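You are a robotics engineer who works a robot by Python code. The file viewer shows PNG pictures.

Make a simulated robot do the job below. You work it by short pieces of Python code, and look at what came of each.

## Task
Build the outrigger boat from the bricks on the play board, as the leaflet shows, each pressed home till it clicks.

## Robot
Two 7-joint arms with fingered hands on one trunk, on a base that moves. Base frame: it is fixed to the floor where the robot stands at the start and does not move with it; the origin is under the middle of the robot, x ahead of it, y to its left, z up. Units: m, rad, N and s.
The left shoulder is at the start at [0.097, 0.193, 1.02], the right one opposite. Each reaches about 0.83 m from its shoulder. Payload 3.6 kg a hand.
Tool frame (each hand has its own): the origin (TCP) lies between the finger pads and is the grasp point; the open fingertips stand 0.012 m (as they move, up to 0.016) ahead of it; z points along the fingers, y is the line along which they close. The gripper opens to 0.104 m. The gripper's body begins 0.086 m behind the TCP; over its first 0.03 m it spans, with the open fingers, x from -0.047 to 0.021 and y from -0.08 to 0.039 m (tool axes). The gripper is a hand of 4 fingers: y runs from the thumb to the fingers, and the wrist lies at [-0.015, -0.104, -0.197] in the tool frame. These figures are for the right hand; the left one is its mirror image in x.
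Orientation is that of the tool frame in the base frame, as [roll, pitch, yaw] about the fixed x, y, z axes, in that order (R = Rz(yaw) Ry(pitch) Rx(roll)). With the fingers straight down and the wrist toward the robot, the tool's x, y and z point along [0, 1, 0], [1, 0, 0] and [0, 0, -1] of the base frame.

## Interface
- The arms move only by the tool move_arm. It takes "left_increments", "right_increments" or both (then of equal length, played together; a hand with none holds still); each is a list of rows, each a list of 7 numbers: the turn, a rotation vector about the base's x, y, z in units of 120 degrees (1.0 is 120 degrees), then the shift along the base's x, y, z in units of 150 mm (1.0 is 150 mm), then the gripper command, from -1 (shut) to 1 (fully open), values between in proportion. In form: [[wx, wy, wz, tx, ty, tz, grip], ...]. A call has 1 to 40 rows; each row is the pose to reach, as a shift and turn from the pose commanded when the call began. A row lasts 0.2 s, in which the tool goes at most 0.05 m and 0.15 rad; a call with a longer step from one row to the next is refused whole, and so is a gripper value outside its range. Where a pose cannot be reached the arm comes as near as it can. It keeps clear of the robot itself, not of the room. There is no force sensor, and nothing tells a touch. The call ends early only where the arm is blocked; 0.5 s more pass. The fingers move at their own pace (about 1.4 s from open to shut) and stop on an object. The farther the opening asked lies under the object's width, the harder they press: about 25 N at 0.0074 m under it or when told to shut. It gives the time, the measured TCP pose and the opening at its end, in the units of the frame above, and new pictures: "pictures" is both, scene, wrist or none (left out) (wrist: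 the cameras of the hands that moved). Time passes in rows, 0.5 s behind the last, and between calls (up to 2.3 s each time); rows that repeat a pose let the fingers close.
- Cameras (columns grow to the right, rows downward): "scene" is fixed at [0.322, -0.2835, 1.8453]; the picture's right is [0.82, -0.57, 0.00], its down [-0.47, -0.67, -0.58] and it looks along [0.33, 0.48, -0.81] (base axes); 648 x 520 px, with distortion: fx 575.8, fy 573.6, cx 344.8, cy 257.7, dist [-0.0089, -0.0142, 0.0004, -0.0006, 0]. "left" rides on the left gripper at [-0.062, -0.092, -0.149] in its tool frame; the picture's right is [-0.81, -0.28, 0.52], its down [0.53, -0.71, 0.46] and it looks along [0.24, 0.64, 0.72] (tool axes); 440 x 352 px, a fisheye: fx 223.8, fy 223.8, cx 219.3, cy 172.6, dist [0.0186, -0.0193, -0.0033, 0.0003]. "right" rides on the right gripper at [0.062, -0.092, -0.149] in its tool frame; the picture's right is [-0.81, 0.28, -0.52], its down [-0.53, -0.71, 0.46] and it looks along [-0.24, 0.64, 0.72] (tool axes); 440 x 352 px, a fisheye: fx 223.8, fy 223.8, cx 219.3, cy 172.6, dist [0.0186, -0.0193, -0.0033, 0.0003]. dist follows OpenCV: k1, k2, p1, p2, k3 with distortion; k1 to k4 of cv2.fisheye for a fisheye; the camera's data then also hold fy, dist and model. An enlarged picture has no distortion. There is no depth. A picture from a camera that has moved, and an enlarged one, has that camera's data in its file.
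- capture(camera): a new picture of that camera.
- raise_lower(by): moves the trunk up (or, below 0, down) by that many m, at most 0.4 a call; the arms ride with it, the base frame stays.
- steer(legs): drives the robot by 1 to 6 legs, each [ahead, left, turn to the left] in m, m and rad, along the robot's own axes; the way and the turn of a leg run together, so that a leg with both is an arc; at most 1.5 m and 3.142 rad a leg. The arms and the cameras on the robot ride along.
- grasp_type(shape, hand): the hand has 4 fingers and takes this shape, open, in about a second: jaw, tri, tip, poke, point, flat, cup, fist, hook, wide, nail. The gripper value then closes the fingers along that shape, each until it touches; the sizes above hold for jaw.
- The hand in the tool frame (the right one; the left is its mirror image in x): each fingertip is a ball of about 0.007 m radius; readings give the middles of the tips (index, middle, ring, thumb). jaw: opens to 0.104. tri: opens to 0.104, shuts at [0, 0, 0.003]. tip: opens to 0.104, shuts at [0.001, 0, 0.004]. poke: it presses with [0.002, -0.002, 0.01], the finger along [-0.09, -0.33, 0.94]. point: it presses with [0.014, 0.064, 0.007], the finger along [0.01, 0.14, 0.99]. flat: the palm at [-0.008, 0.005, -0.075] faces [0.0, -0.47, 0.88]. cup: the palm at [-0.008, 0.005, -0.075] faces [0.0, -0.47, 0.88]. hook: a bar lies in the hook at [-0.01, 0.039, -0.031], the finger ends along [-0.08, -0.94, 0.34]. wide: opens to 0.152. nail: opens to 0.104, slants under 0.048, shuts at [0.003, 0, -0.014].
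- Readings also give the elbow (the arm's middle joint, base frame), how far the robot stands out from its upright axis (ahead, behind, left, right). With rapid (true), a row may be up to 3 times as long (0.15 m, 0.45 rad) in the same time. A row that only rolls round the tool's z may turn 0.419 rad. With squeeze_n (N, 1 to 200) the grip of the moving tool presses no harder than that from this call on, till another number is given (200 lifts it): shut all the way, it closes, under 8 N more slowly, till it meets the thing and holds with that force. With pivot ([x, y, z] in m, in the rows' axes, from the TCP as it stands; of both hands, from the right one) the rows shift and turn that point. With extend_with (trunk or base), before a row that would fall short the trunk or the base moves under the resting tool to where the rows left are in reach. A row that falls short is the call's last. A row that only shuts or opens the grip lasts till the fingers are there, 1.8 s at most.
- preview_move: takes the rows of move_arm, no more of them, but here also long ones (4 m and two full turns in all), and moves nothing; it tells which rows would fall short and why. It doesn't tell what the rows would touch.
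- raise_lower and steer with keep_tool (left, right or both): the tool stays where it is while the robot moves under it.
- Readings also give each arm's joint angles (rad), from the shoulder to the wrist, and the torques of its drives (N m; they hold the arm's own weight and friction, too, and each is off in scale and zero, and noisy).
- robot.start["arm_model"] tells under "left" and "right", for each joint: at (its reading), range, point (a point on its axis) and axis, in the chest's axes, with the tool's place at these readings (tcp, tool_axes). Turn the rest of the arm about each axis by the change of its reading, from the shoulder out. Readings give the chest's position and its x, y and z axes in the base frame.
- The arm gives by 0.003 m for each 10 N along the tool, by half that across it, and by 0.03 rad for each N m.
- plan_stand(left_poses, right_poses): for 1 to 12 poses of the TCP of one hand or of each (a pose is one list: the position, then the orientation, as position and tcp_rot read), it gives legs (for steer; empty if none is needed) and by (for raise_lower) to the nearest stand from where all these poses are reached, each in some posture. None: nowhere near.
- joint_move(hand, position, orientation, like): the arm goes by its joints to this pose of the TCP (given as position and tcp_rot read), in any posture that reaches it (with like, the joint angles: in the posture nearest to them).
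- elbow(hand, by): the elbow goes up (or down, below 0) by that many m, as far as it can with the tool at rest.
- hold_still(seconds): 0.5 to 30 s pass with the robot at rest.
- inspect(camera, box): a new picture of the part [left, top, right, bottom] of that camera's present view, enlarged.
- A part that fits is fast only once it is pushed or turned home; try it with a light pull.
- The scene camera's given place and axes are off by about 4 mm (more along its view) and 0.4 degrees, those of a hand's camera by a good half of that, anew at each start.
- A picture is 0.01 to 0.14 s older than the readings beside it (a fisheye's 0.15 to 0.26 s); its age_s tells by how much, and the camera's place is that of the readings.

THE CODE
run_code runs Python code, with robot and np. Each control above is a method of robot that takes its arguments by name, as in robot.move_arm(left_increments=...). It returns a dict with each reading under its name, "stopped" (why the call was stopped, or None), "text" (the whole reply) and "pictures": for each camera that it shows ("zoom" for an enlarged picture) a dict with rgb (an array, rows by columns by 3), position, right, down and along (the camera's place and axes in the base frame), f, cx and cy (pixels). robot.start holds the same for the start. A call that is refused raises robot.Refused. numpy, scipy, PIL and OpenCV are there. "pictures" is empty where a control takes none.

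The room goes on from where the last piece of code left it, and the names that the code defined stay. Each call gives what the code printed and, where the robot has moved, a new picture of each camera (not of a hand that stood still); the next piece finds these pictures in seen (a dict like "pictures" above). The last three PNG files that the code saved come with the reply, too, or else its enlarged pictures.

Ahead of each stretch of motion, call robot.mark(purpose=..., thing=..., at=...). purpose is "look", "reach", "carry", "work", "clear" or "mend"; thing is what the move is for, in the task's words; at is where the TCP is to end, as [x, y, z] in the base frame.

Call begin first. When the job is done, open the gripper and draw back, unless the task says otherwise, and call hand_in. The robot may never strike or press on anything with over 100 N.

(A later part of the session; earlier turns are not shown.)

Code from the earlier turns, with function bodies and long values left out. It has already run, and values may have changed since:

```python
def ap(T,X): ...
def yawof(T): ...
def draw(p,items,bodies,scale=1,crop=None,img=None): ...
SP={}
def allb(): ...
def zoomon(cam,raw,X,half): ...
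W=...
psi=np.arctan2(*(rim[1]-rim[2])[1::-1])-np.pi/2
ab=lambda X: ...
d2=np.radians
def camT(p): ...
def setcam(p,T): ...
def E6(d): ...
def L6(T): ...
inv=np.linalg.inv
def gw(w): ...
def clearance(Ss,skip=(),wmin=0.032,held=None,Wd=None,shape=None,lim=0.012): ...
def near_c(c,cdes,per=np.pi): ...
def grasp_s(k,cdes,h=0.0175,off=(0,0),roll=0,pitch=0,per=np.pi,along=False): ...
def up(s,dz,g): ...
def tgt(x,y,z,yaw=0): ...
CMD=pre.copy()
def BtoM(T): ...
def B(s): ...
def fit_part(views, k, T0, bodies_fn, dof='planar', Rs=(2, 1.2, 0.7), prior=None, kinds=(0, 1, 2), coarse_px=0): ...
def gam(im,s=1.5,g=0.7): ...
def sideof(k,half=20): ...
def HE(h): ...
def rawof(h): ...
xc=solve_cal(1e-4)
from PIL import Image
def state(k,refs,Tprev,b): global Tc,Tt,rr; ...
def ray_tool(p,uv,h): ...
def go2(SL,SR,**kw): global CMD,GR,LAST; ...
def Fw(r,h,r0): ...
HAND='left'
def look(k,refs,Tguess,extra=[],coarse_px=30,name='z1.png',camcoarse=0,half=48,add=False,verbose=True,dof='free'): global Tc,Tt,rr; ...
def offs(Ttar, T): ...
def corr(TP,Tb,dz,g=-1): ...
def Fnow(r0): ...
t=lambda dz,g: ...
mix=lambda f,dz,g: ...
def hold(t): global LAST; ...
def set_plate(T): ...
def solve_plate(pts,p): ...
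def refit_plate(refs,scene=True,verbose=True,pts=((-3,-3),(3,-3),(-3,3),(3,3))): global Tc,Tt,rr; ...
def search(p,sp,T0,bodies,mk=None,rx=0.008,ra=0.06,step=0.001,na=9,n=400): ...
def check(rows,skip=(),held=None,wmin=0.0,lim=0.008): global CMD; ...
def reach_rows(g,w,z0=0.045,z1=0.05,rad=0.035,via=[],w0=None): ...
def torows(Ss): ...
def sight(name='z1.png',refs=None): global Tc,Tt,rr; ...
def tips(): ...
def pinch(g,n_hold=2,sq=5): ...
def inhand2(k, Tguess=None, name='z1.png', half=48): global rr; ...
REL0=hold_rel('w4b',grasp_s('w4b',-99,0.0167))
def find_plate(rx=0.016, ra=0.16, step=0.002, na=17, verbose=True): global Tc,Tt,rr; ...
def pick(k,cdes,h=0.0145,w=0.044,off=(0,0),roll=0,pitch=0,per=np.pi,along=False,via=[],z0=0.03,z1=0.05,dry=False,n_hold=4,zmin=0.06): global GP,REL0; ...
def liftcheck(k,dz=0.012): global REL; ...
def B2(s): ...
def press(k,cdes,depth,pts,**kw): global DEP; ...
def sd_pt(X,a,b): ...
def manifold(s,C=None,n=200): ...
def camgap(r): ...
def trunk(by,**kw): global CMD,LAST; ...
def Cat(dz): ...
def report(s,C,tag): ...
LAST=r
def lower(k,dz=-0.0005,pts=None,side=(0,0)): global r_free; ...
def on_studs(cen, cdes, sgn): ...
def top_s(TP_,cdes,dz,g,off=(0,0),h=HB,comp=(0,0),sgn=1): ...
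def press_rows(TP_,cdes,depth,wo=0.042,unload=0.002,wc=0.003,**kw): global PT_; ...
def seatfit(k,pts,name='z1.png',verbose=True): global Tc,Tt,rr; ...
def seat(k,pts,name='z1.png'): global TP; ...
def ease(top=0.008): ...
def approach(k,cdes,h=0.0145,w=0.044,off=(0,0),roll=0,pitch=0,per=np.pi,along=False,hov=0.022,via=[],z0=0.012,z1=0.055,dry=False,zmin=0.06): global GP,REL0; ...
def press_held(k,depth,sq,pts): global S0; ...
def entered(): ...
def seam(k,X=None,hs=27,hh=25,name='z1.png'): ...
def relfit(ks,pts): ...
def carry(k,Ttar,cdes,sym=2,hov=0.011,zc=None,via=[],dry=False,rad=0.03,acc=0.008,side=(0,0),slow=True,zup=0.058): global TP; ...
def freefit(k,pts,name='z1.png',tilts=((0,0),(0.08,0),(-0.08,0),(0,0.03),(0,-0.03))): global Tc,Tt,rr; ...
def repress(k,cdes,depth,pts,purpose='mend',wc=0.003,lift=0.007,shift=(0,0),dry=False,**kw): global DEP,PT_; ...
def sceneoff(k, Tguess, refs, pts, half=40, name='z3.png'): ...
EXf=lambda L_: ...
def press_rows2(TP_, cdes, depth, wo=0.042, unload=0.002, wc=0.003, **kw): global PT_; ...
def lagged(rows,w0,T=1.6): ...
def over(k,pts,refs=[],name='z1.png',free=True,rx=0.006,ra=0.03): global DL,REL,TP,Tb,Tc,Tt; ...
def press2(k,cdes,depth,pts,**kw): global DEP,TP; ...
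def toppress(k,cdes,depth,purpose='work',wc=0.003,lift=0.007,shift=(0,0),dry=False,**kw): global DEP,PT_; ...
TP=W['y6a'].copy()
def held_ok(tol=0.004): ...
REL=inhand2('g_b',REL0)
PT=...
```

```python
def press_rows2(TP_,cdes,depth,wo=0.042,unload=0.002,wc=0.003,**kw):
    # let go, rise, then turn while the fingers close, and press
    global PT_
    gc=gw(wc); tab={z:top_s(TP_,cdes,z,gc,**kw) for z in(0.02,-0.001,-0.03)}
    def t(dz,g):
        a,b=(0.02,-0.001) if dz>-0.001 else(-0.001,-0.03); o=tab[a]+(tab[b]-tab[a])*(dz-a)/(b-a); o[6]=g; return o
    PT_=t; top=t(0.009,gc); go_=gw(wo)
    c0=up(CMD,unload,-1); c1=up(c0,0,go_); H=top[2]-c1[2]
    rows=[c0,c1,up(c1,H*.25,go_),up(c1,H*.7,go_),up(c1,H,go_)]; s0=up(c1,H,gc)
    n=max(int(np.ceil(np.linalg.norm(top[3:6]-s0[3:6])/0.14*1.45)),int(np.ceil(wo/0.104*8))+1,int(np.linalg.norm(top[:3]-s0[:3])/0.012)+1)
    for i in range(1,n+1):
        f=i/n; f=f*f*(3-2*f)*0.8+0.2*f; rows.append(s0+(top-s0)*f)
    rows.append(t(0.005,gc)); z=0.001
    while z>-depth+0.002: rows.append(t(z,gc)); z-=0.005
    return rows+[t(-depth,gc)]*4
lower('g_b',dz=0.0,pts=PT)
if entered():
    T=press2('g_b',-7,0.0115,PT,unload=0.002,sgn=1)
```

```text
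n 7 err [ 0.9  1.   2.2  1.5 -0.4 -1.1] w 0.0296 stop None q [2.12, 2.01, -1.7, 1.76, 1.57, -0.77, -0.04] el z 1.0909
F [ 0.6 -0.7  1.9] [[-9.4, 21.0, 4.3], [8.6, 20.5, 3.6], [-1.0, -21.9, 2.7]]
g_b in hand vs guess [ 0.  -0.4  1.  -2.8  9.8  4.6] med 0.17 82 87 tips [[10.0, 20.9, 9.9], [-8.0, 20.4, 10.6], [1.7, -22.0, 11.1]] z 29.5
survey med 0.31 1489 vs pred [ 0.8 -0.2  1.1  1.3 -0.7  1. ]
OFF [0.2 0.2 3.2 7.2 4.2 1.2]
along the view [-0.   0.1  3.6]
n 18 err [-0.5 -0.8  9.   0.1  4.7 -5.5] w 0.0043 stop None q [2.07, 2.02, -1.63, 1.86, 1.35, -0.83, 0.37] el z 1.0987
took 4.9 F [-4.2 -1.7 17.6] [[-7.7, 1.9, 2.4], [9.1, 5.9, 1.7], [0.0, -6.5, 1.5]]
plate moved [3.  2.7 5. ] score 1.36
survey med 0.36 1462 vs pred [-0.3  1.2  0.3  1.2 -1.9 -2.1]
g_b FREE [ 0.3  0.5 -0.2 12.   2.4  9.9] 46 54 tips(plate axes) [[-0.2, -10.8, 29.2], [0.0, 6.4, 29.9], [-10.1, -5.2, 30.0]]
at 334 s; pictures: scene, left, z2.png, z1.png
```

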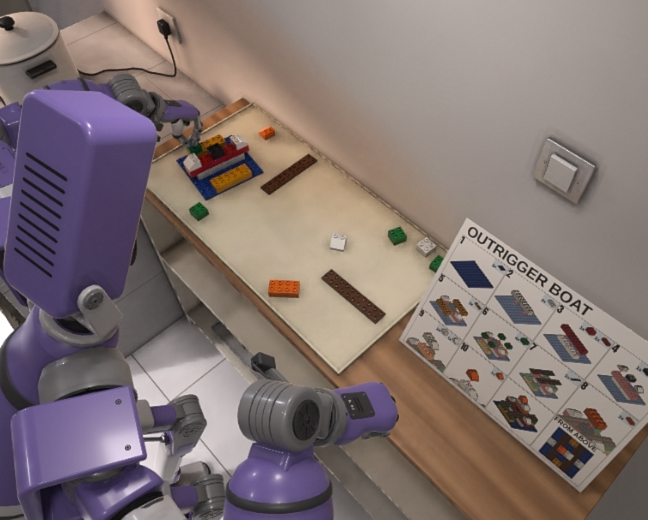

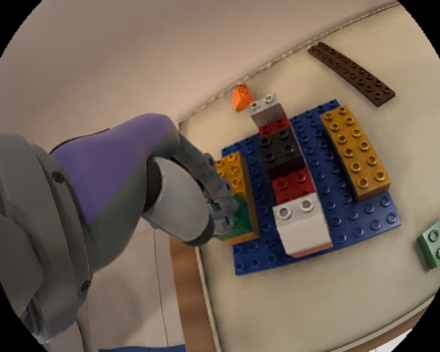

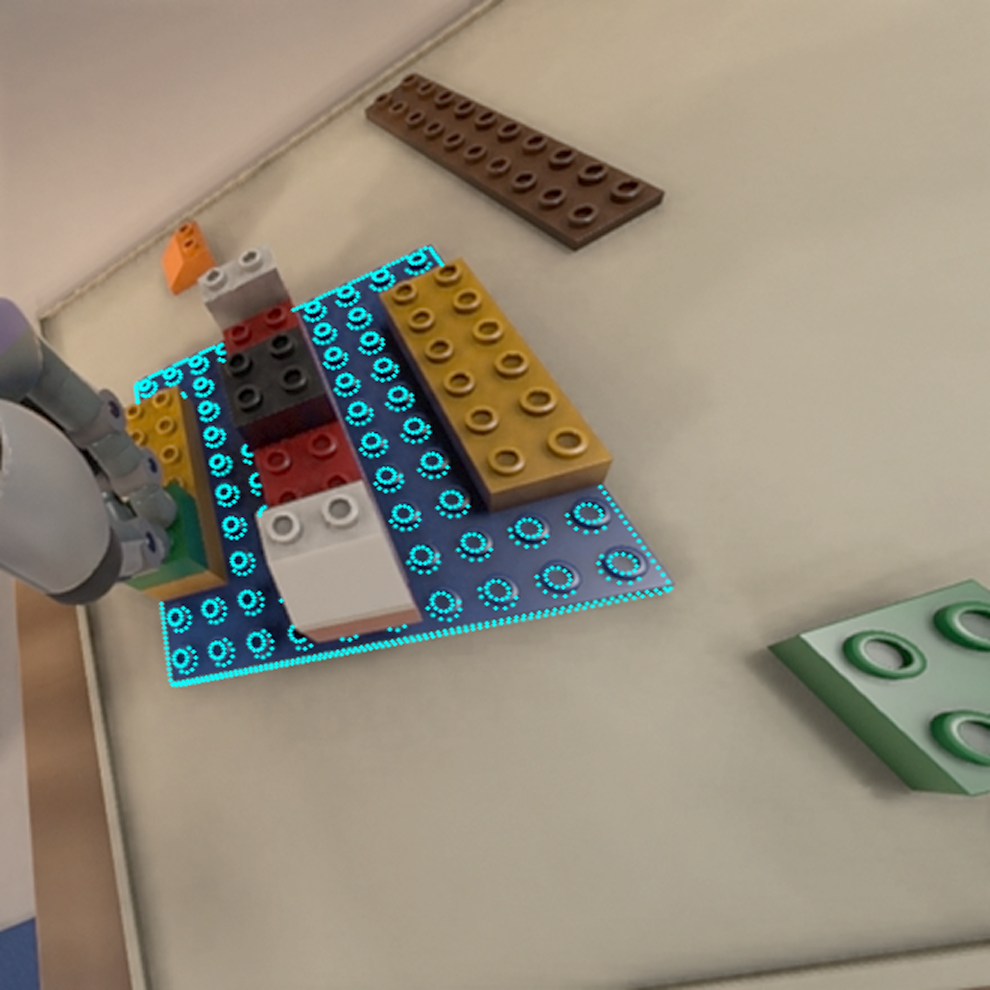

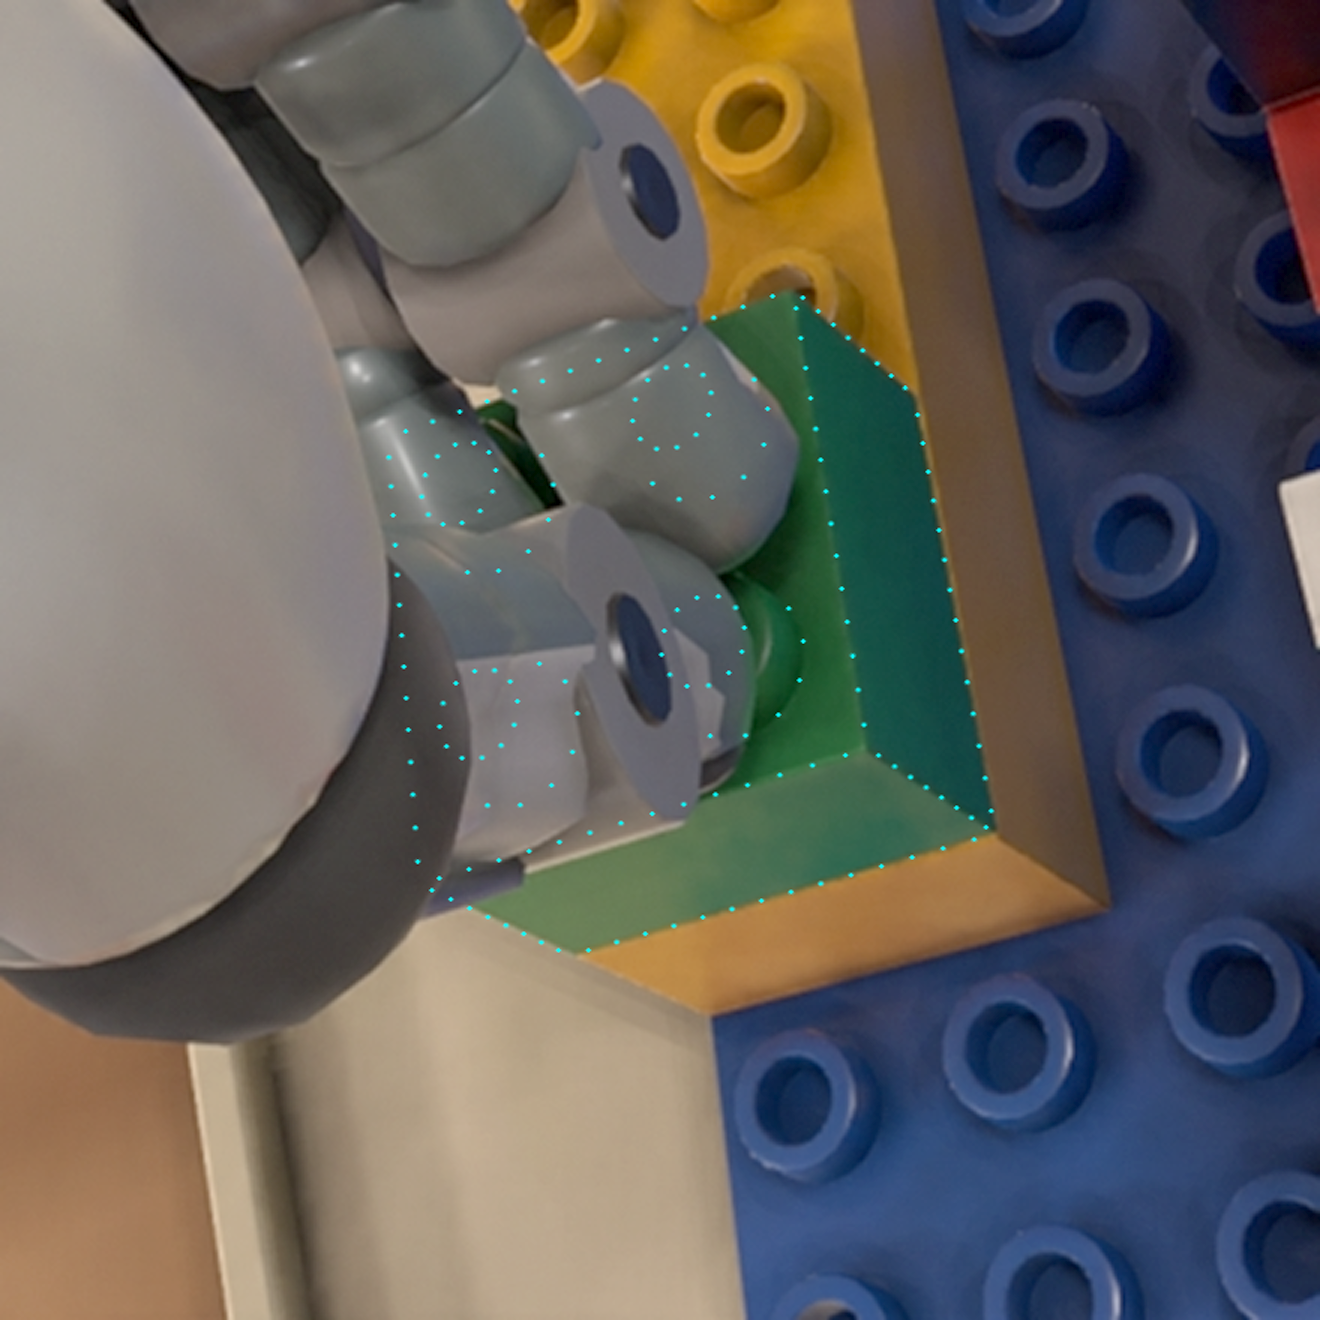

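```python
_pr2=press_rows2
def press_rows2(TP_,cdes,depth,**kw):
    rows=_pr2(TP_,cdes,depth,**kw); rows[0][6]=min(gw(LAST['left_width']+0.005),rows[1][6]-0.07); return rows
ease(); TP=W['g_b'].copy(); T=freefit('g_b',PT,tilts=((0,0),))
approach('g_c',72,per=np.pi/2,roll=-0.15,w=0.042,zmin=0.115,z1=0.06,dry=True);
```

```text
n 7 err [-0.3  0.4  0.2 -0.9  2.7  0.7] w 0.0025 stop None q [2.09, 2.03, -1.61, 1.86, 1.36, -0.87, 0.36] el z 1.1005
[[-8.2, 9.0, 3.3], [9.0, 8.1, 4.4], [0.4, -8.2, 3.1]]
plate moved [  1.  -1. -15.] score 1.34
plate [[0.7441 0.614 ]] -9.1
survey med 0.37 1546 vs pred [-0.6  0.3 -1.1  7.8  1.1  4.9]
g_b FREE [ 0.3  0.4 -0.3 10.6 -1.7  8. ] 62 69 tips(plate axes) [[5.8, -10.4, 40.1], [1.1, 6.2, 39.0], [-12.9, -5.9, 40.3]]
c 72 22 {'g_c': 4.8} every row is in reach
at 336 s; pictures: scene, left, z2.png, z1.png
```

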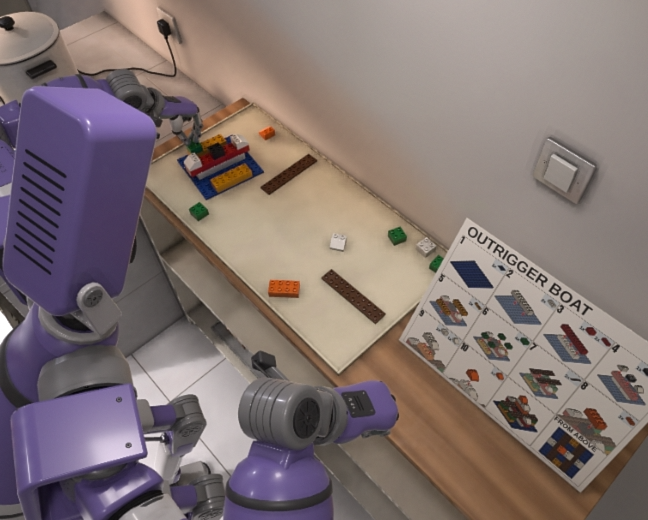

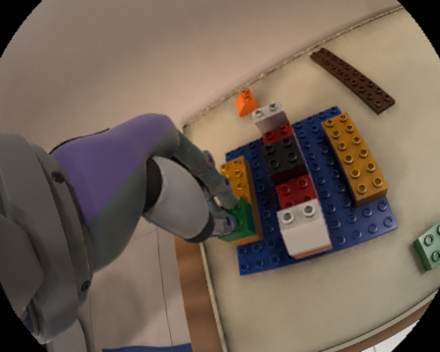

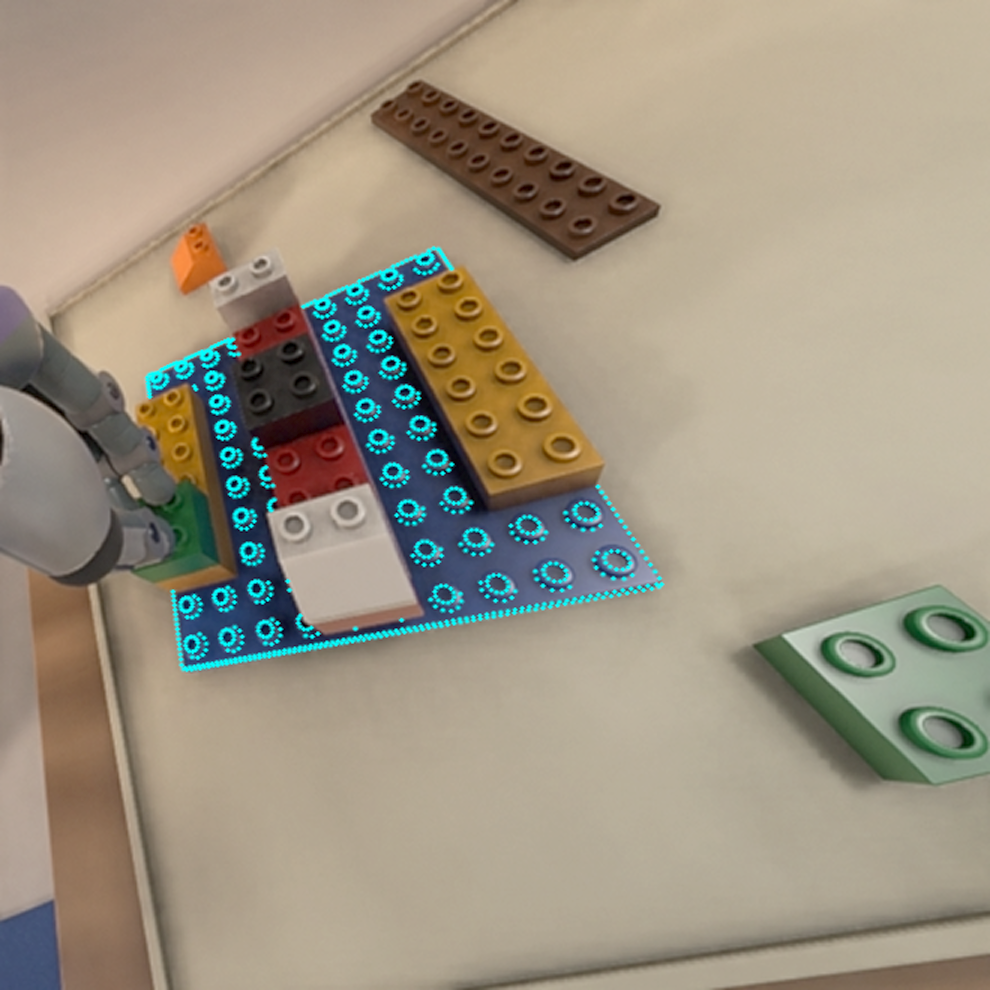

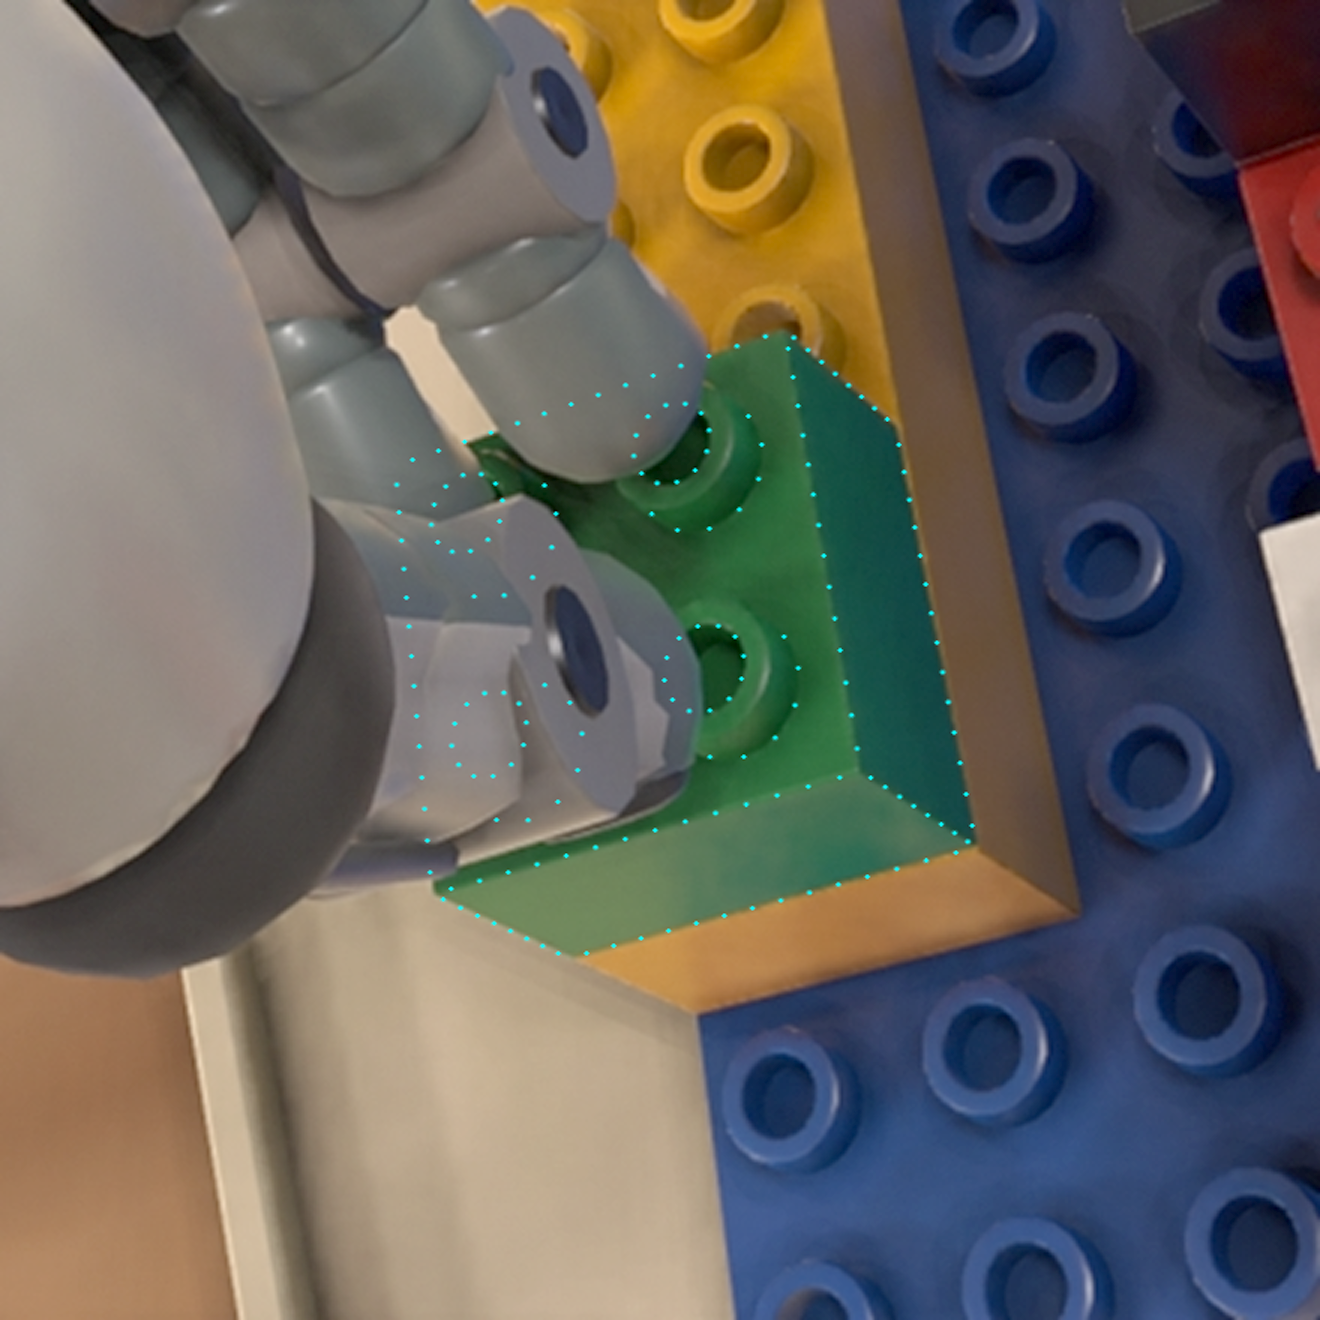

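```python
approach('g_c',72,per=np.pi/2,roll=-0.17,w=0.043,zmin=0.115,z1=0.06)
g=sight()
d=g-B(grasp_s('g_c',72,0.0145,roll=-0.17,per=np.pi/2))
if np.abs(d[:3]).max()<0.004:
    pinch(g,n_hold=4); REL=inhand2('g_c',REL0,name='z2.png')
    carry('g_c',tgt(2,4,1),-7,sym=4,zup=0.075,zc=0.105,dry=True)
```

```text
c 72 22 {'g_c': 5.3} every row is in reach
n 21 err [-2.1  0.6  1.8 -0.1 -0.8 -0.5] w 0.0413 stop None q [2.03, 0.0, -1.48, 0.48, 0.8, -1.7, 2.12] el z 1.0609
g_c seen vs model [-1.8  0.7  0.4  0.1 -0.4  1.1] med 0.11 117
grasp vs plan [-1.6  1.   0.4  1.1 -0.   0. ]
n 9 err [-0.9  1.5  0.8 -1.2 -0.8 -0.5] w 0.0279 stop None q [1.99, -0.0, -1.48, 0.46, 0.78, -1.66, 2.13] el z 1.0476
took 3.0 tips [[-8.4, 22.1, 3.8], [7.9, 22.4, 3.7], [0.2, -21.8, 3.1]]
g_c in hand vs guess [  1.8   0.7   1.7 -15.7   3.1  -3.4] med 0.12 97 109 tips [[7.1, 21.3, 12.8], [-9.0, 21.6, 10.1], [-1.4, -22.6, 11.4]] z 0.7
c -9 tilt [-173.  -16.] 25 {'y6b': 7.6} every row is in reach
at 343 s; pictures: scene, left, z1.png, z2.png
```

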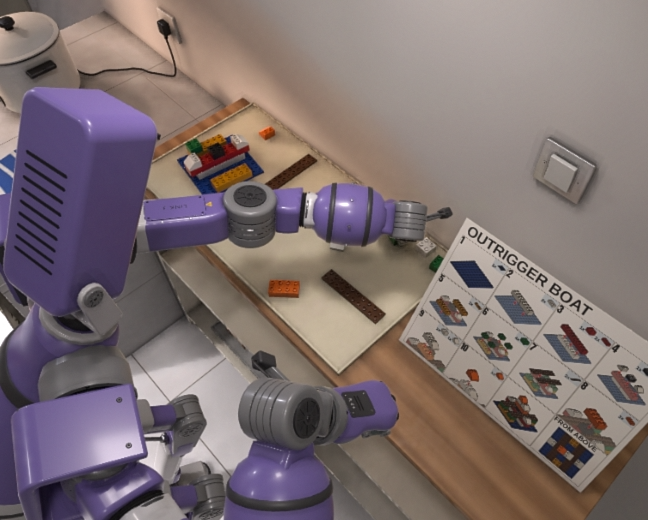

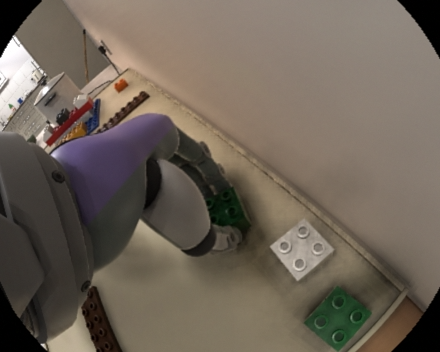

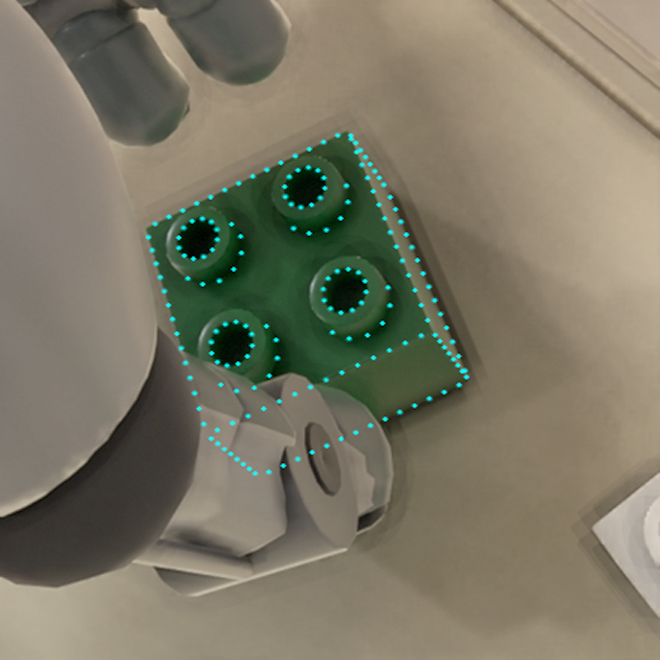

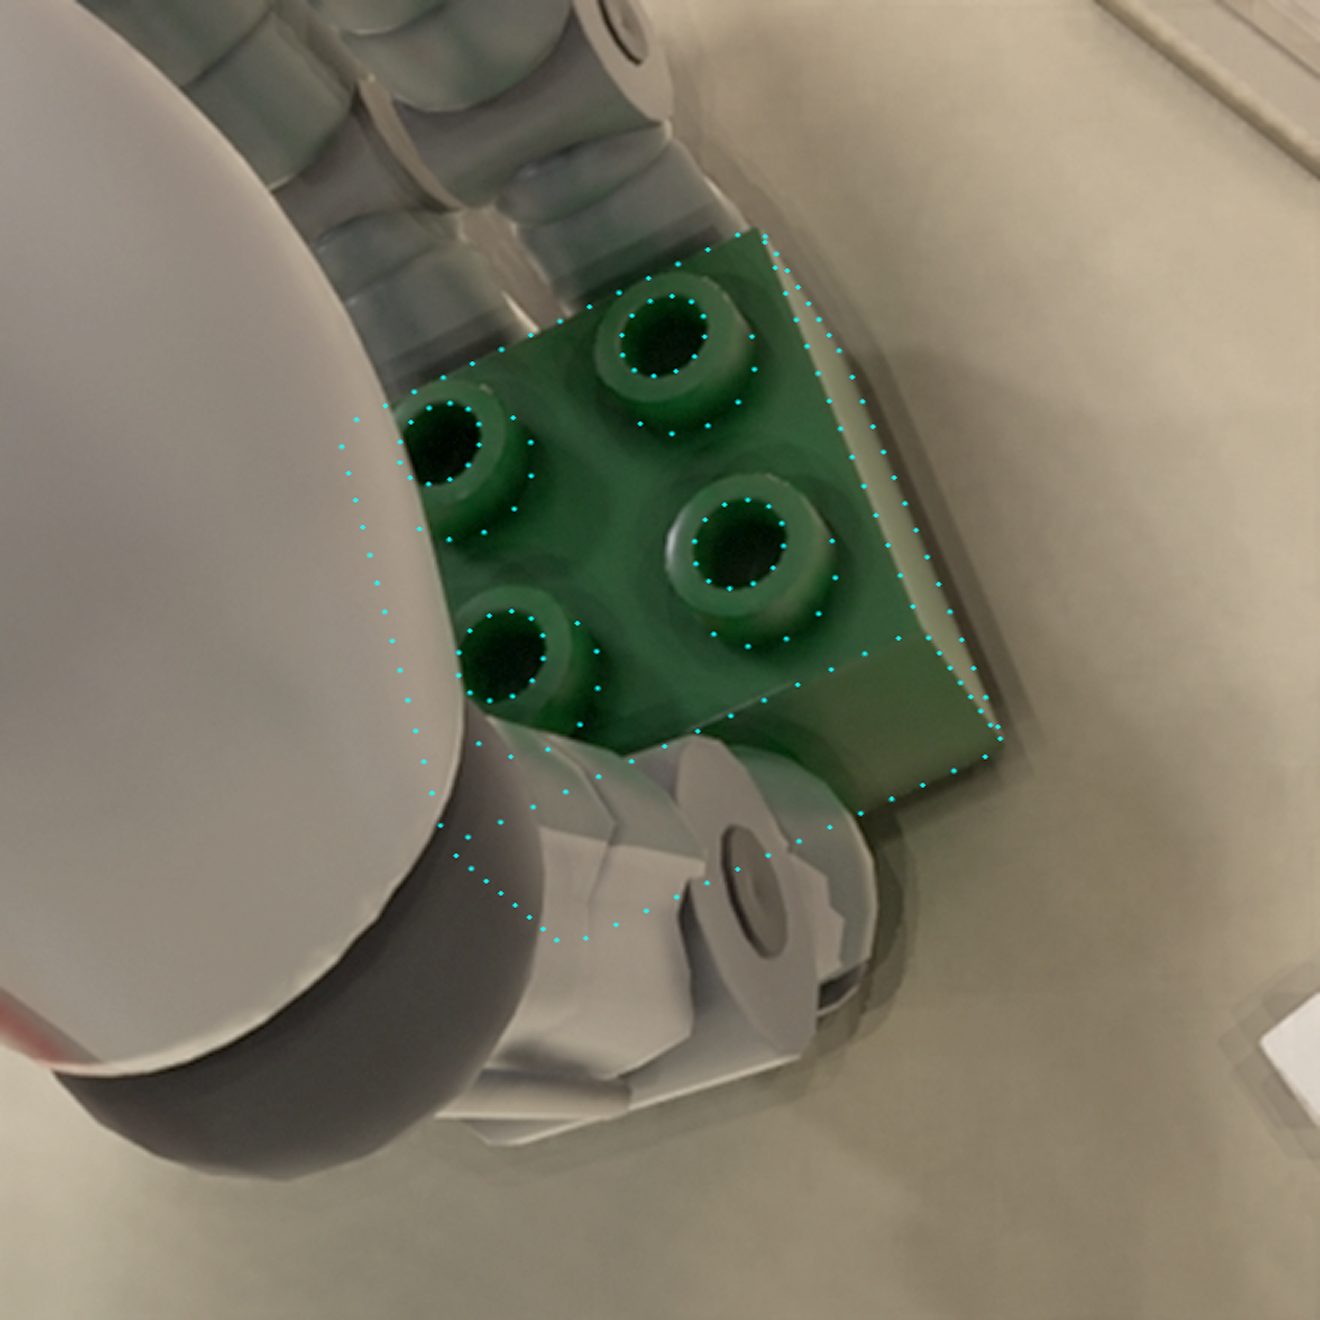

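```python
rr=rawof(HAND); Tc_=BtoM(camT(rr)@E6(xc[7:13])); ims=[]
for k in('w2','g_d'):
    vs=[(setcam(zoomon(HAND,rr,ap(W[k],[0,0,.01]),55),Tc_),None)]
    T0,sc_,d_=search(vs[0][0],SP[k],W[k],allb(),None,rx=0.005,ra=0.06,step=0.0007,na=7)
    T,sd,r_=fit_part(vs,k,T0,lambda T:[(SP[k],T)],dof='free',Rs=(2,1.5,1,.7),prior=[.004,.004,.004,.01,.01,.05])
    print(k,(L6(inv(W[k])@T)*1e3).round(1),'med %.2f'%np.median(abs(r_)),ab(T[:3,3]),np.degrees(yawof(T)-psi).round(1)); ims.append(draw(vs[0][0],[(SP[k],T)],[(SP[k],T)],1))
    globals()['seen_'+k]=T
Image.fromarray(gam(np.hstack(ims))).save('z3.png')
carry('g_c',tgt(2,4,1),-7,sym=4,zup=0.075,zc=0.105)
PT=((-3,-2),(-4,2),(0,2),(3,2),(3,-2),'sA','y6a','k2')
over('g_c',PT)
```

```text
w2 [ 0.6  1.7  1.1 -0.5 -8.7 -3.7] med 0.21 [[0.9246 0.0906]] -4.0
g_d [  1.    1.2   0.5 -29.4   0.8   1. ] med 0.24 [[0.9098 0.0374]] 5.7
c -9 tilt [-173.  -16.] 25 {'y6b': 7.6} every row is in reach
n 25 err [-1.  -0.2  0.1  2.2 -2.  -0.5] w 0.0278 stop None q [2.02, 1.78, -1.61, 1.4, 1.97, -0.8, -0.29] el z 1.0936
g_c in hand vs guess [ 0.2  0.  -0.3 -1.3  7.9  0.1] med 0.17 100 108 tips [[6.8, 21.2, 13.2], [-9.3, 21.5, 10.4], [-1.7, -22.7, 11.6]] z 36.5
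plate moved [ 0.5  0.  10. ] score 1.23
survey med 0.34 1504 vs pred [-0.1  0.6  0.6  0.1 -2.4 -0.3]
OFF [ 0.1 -0.3 10.6  6.7 -1.2 -6. ]
at 348 s; pictures: scene, left, z3.png, z1.png, z2.png
```

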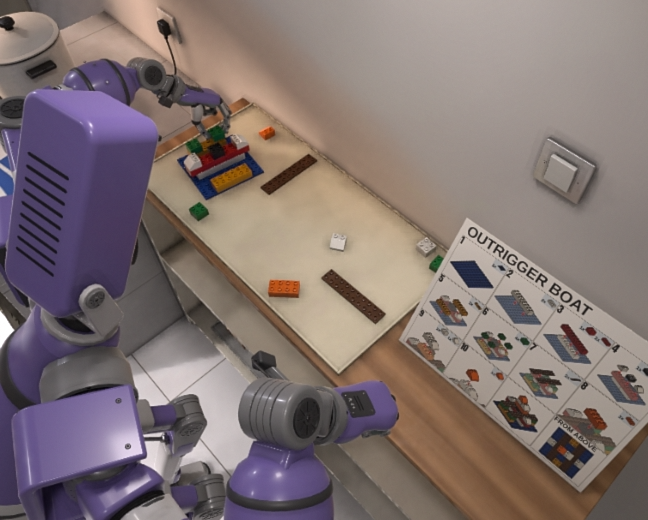

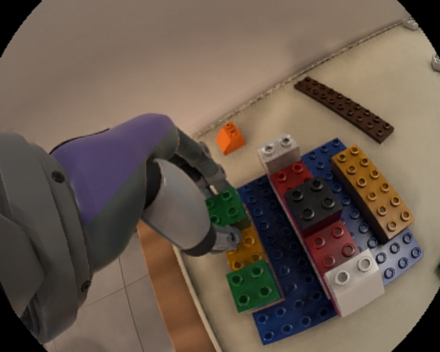

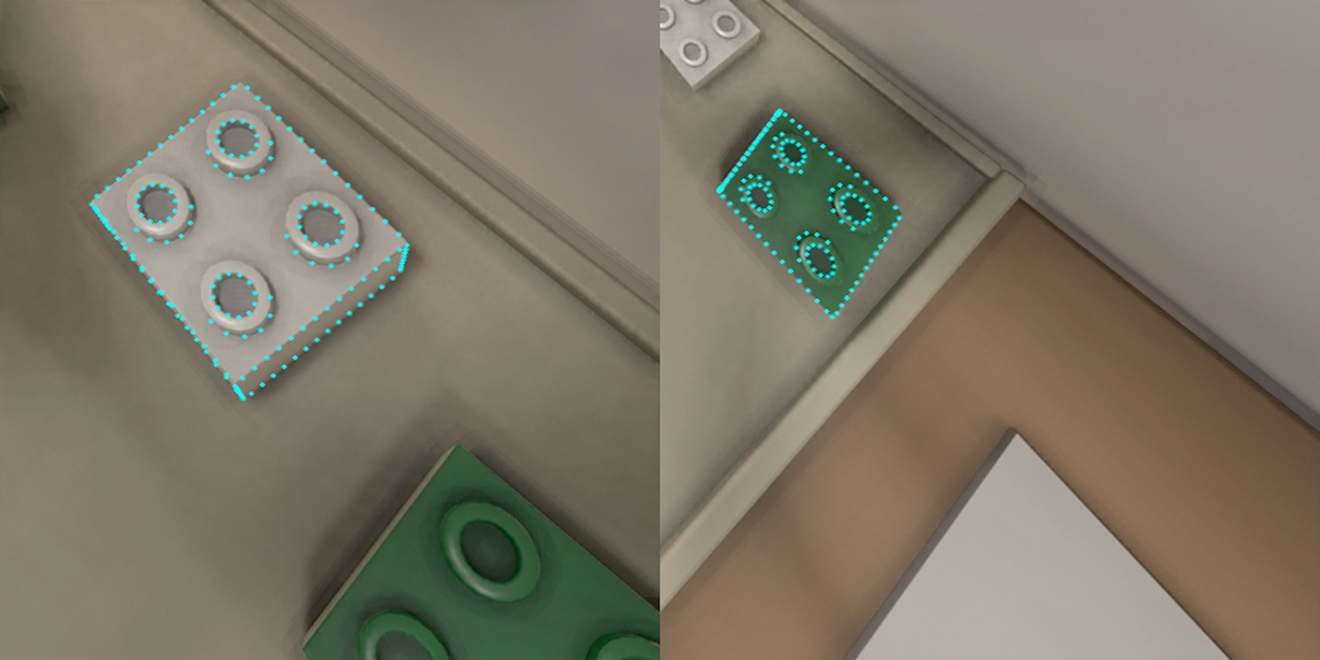

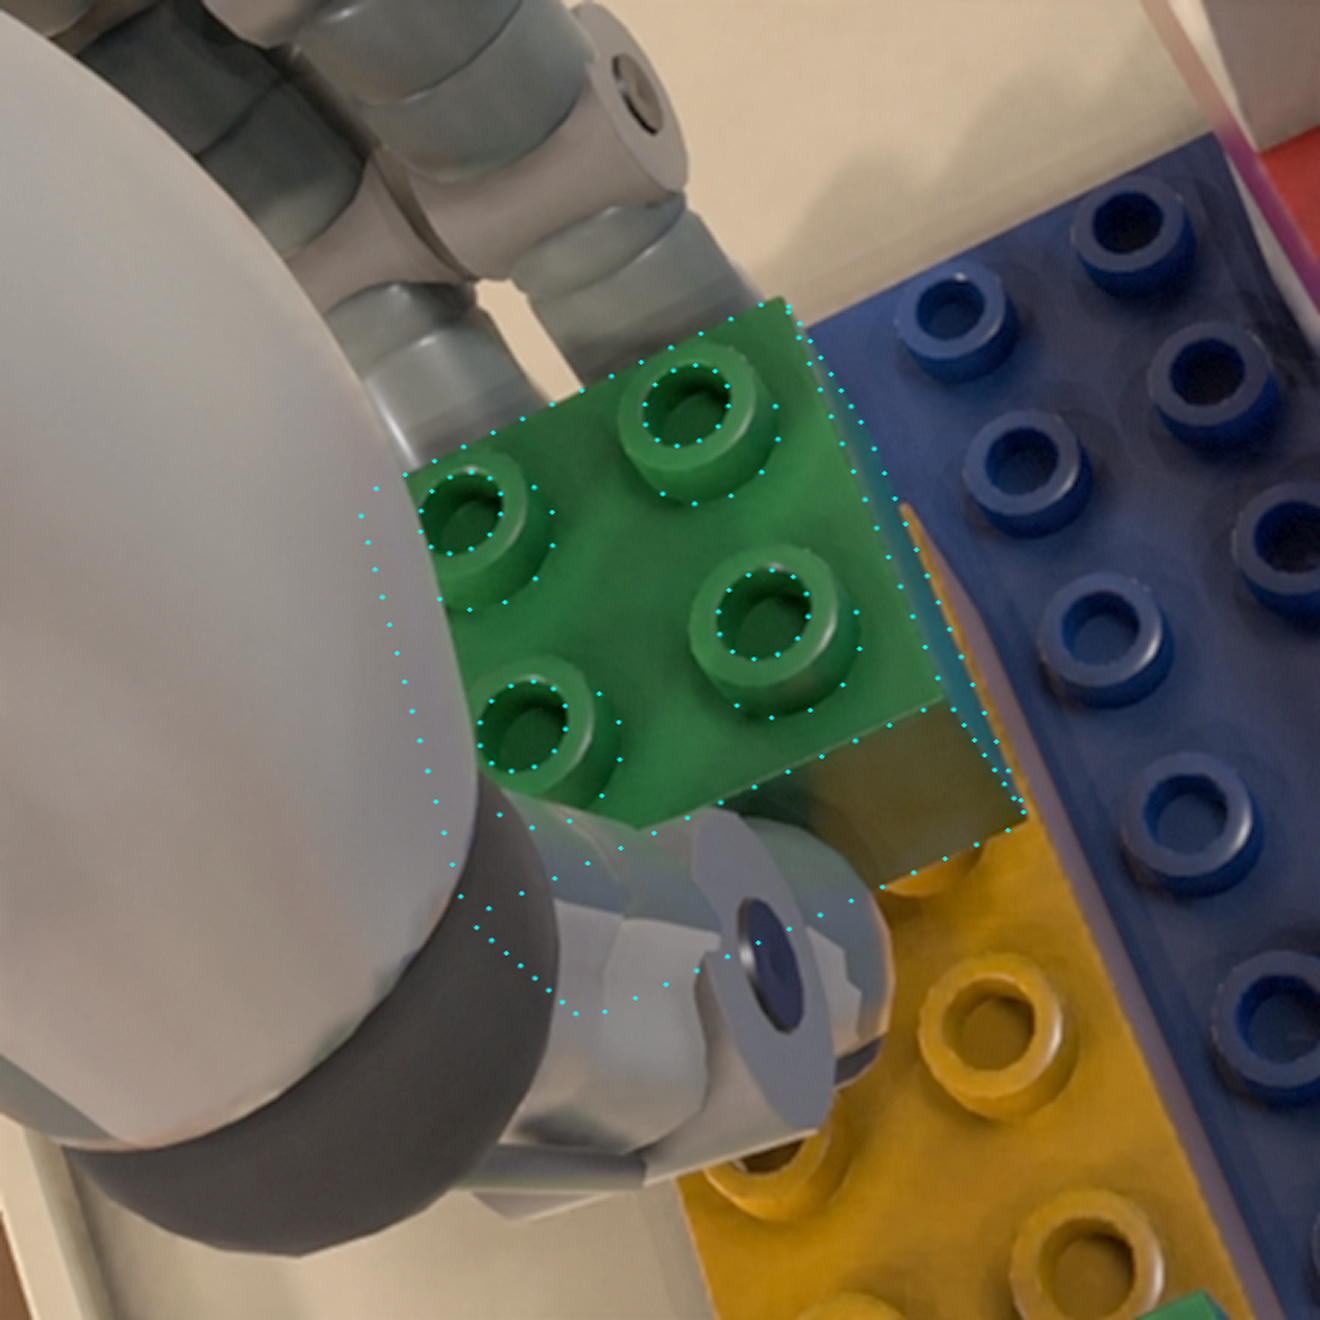

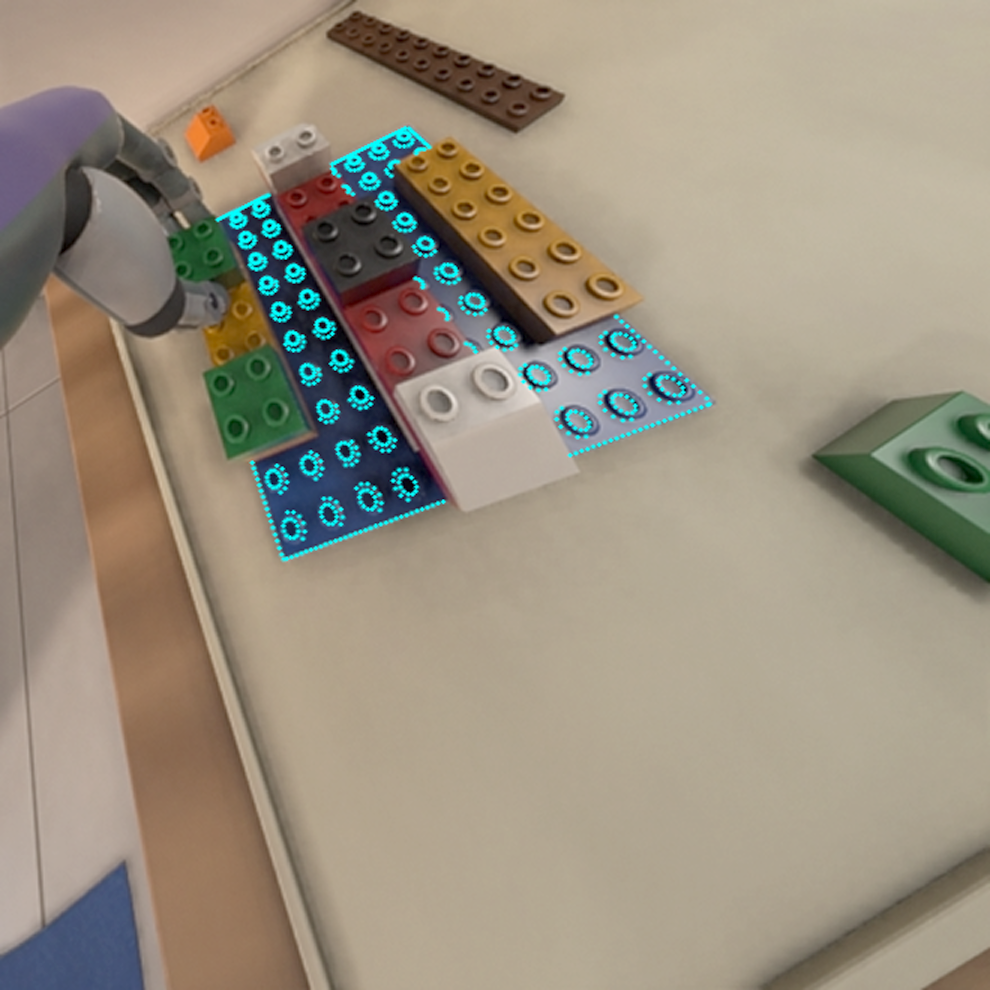

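```python
lower('g_c',dz=0.0,pts=PT)
if entered():
    T=press2('g_c',-7,0.0115,PT,unload=0.002,sgn=-1)
```

```text
n 7 err [ 0.   0.4  2.3 -1.  -2.3 -1.7] w 0.0279 stop None q [2.01, 1.77, -1.64, 1.38, 2.01, -0.77, -0.31] el z 1.0934
F [0.3 0.2 3.9] [[-8.4, 22.1, 3.8], [8.7, 21.4, 4.2], [0.2, -21.8, 3.1]]
g_c in hand vs guess [-0.  -0.2  1.1 -1.  -0.9  3.1] med 0.17 101 109 tips [[6.9, 21.4, 12.1], [-9.9, 20.8, 8.7], [-1.7, -22.5, 10.5]] z 28.6
survey med 0.33 1479 vs pred [ 0.8 -0.5  0.8  0.8 -5.2 -0.8]
OFF [ 0.2  0.1  2.9 -1.8 -1.2 -0. ]
along the view [-0.   0.   3.3]
n 18 err [  2.3   0.   10.5   0.7   0.7 -15.5] w 0.0032 stop None q [2.0, 1.76, -1.55, 1.4, 1.94, -0.85, -0.53] el z 1.0958
took 4.7 F [ 1.4  0.2 19.9] [[-7.4, 3.9, 4.0], [9.0, 6.9, 2.8], [-0.3, -5.7, 1.8]]
plate moved [-0.5  1.8 -0. ] score 1.23
survey med 0.33 1553 vs pred [-0.1  1.3  0.4  1.6 -1.7 -1.6]
g_c FREE [ 0.4  0.2 -0.9  1.1 16.8  2. ] 74 91 tips(plate axes) [[3.6, -6.5, 29.5], [10.5, 8.7, 30.7], [-4.0, 2.7, 31.5]]
at 354 s; pictures: scene, left, z2.png, z1.png
```

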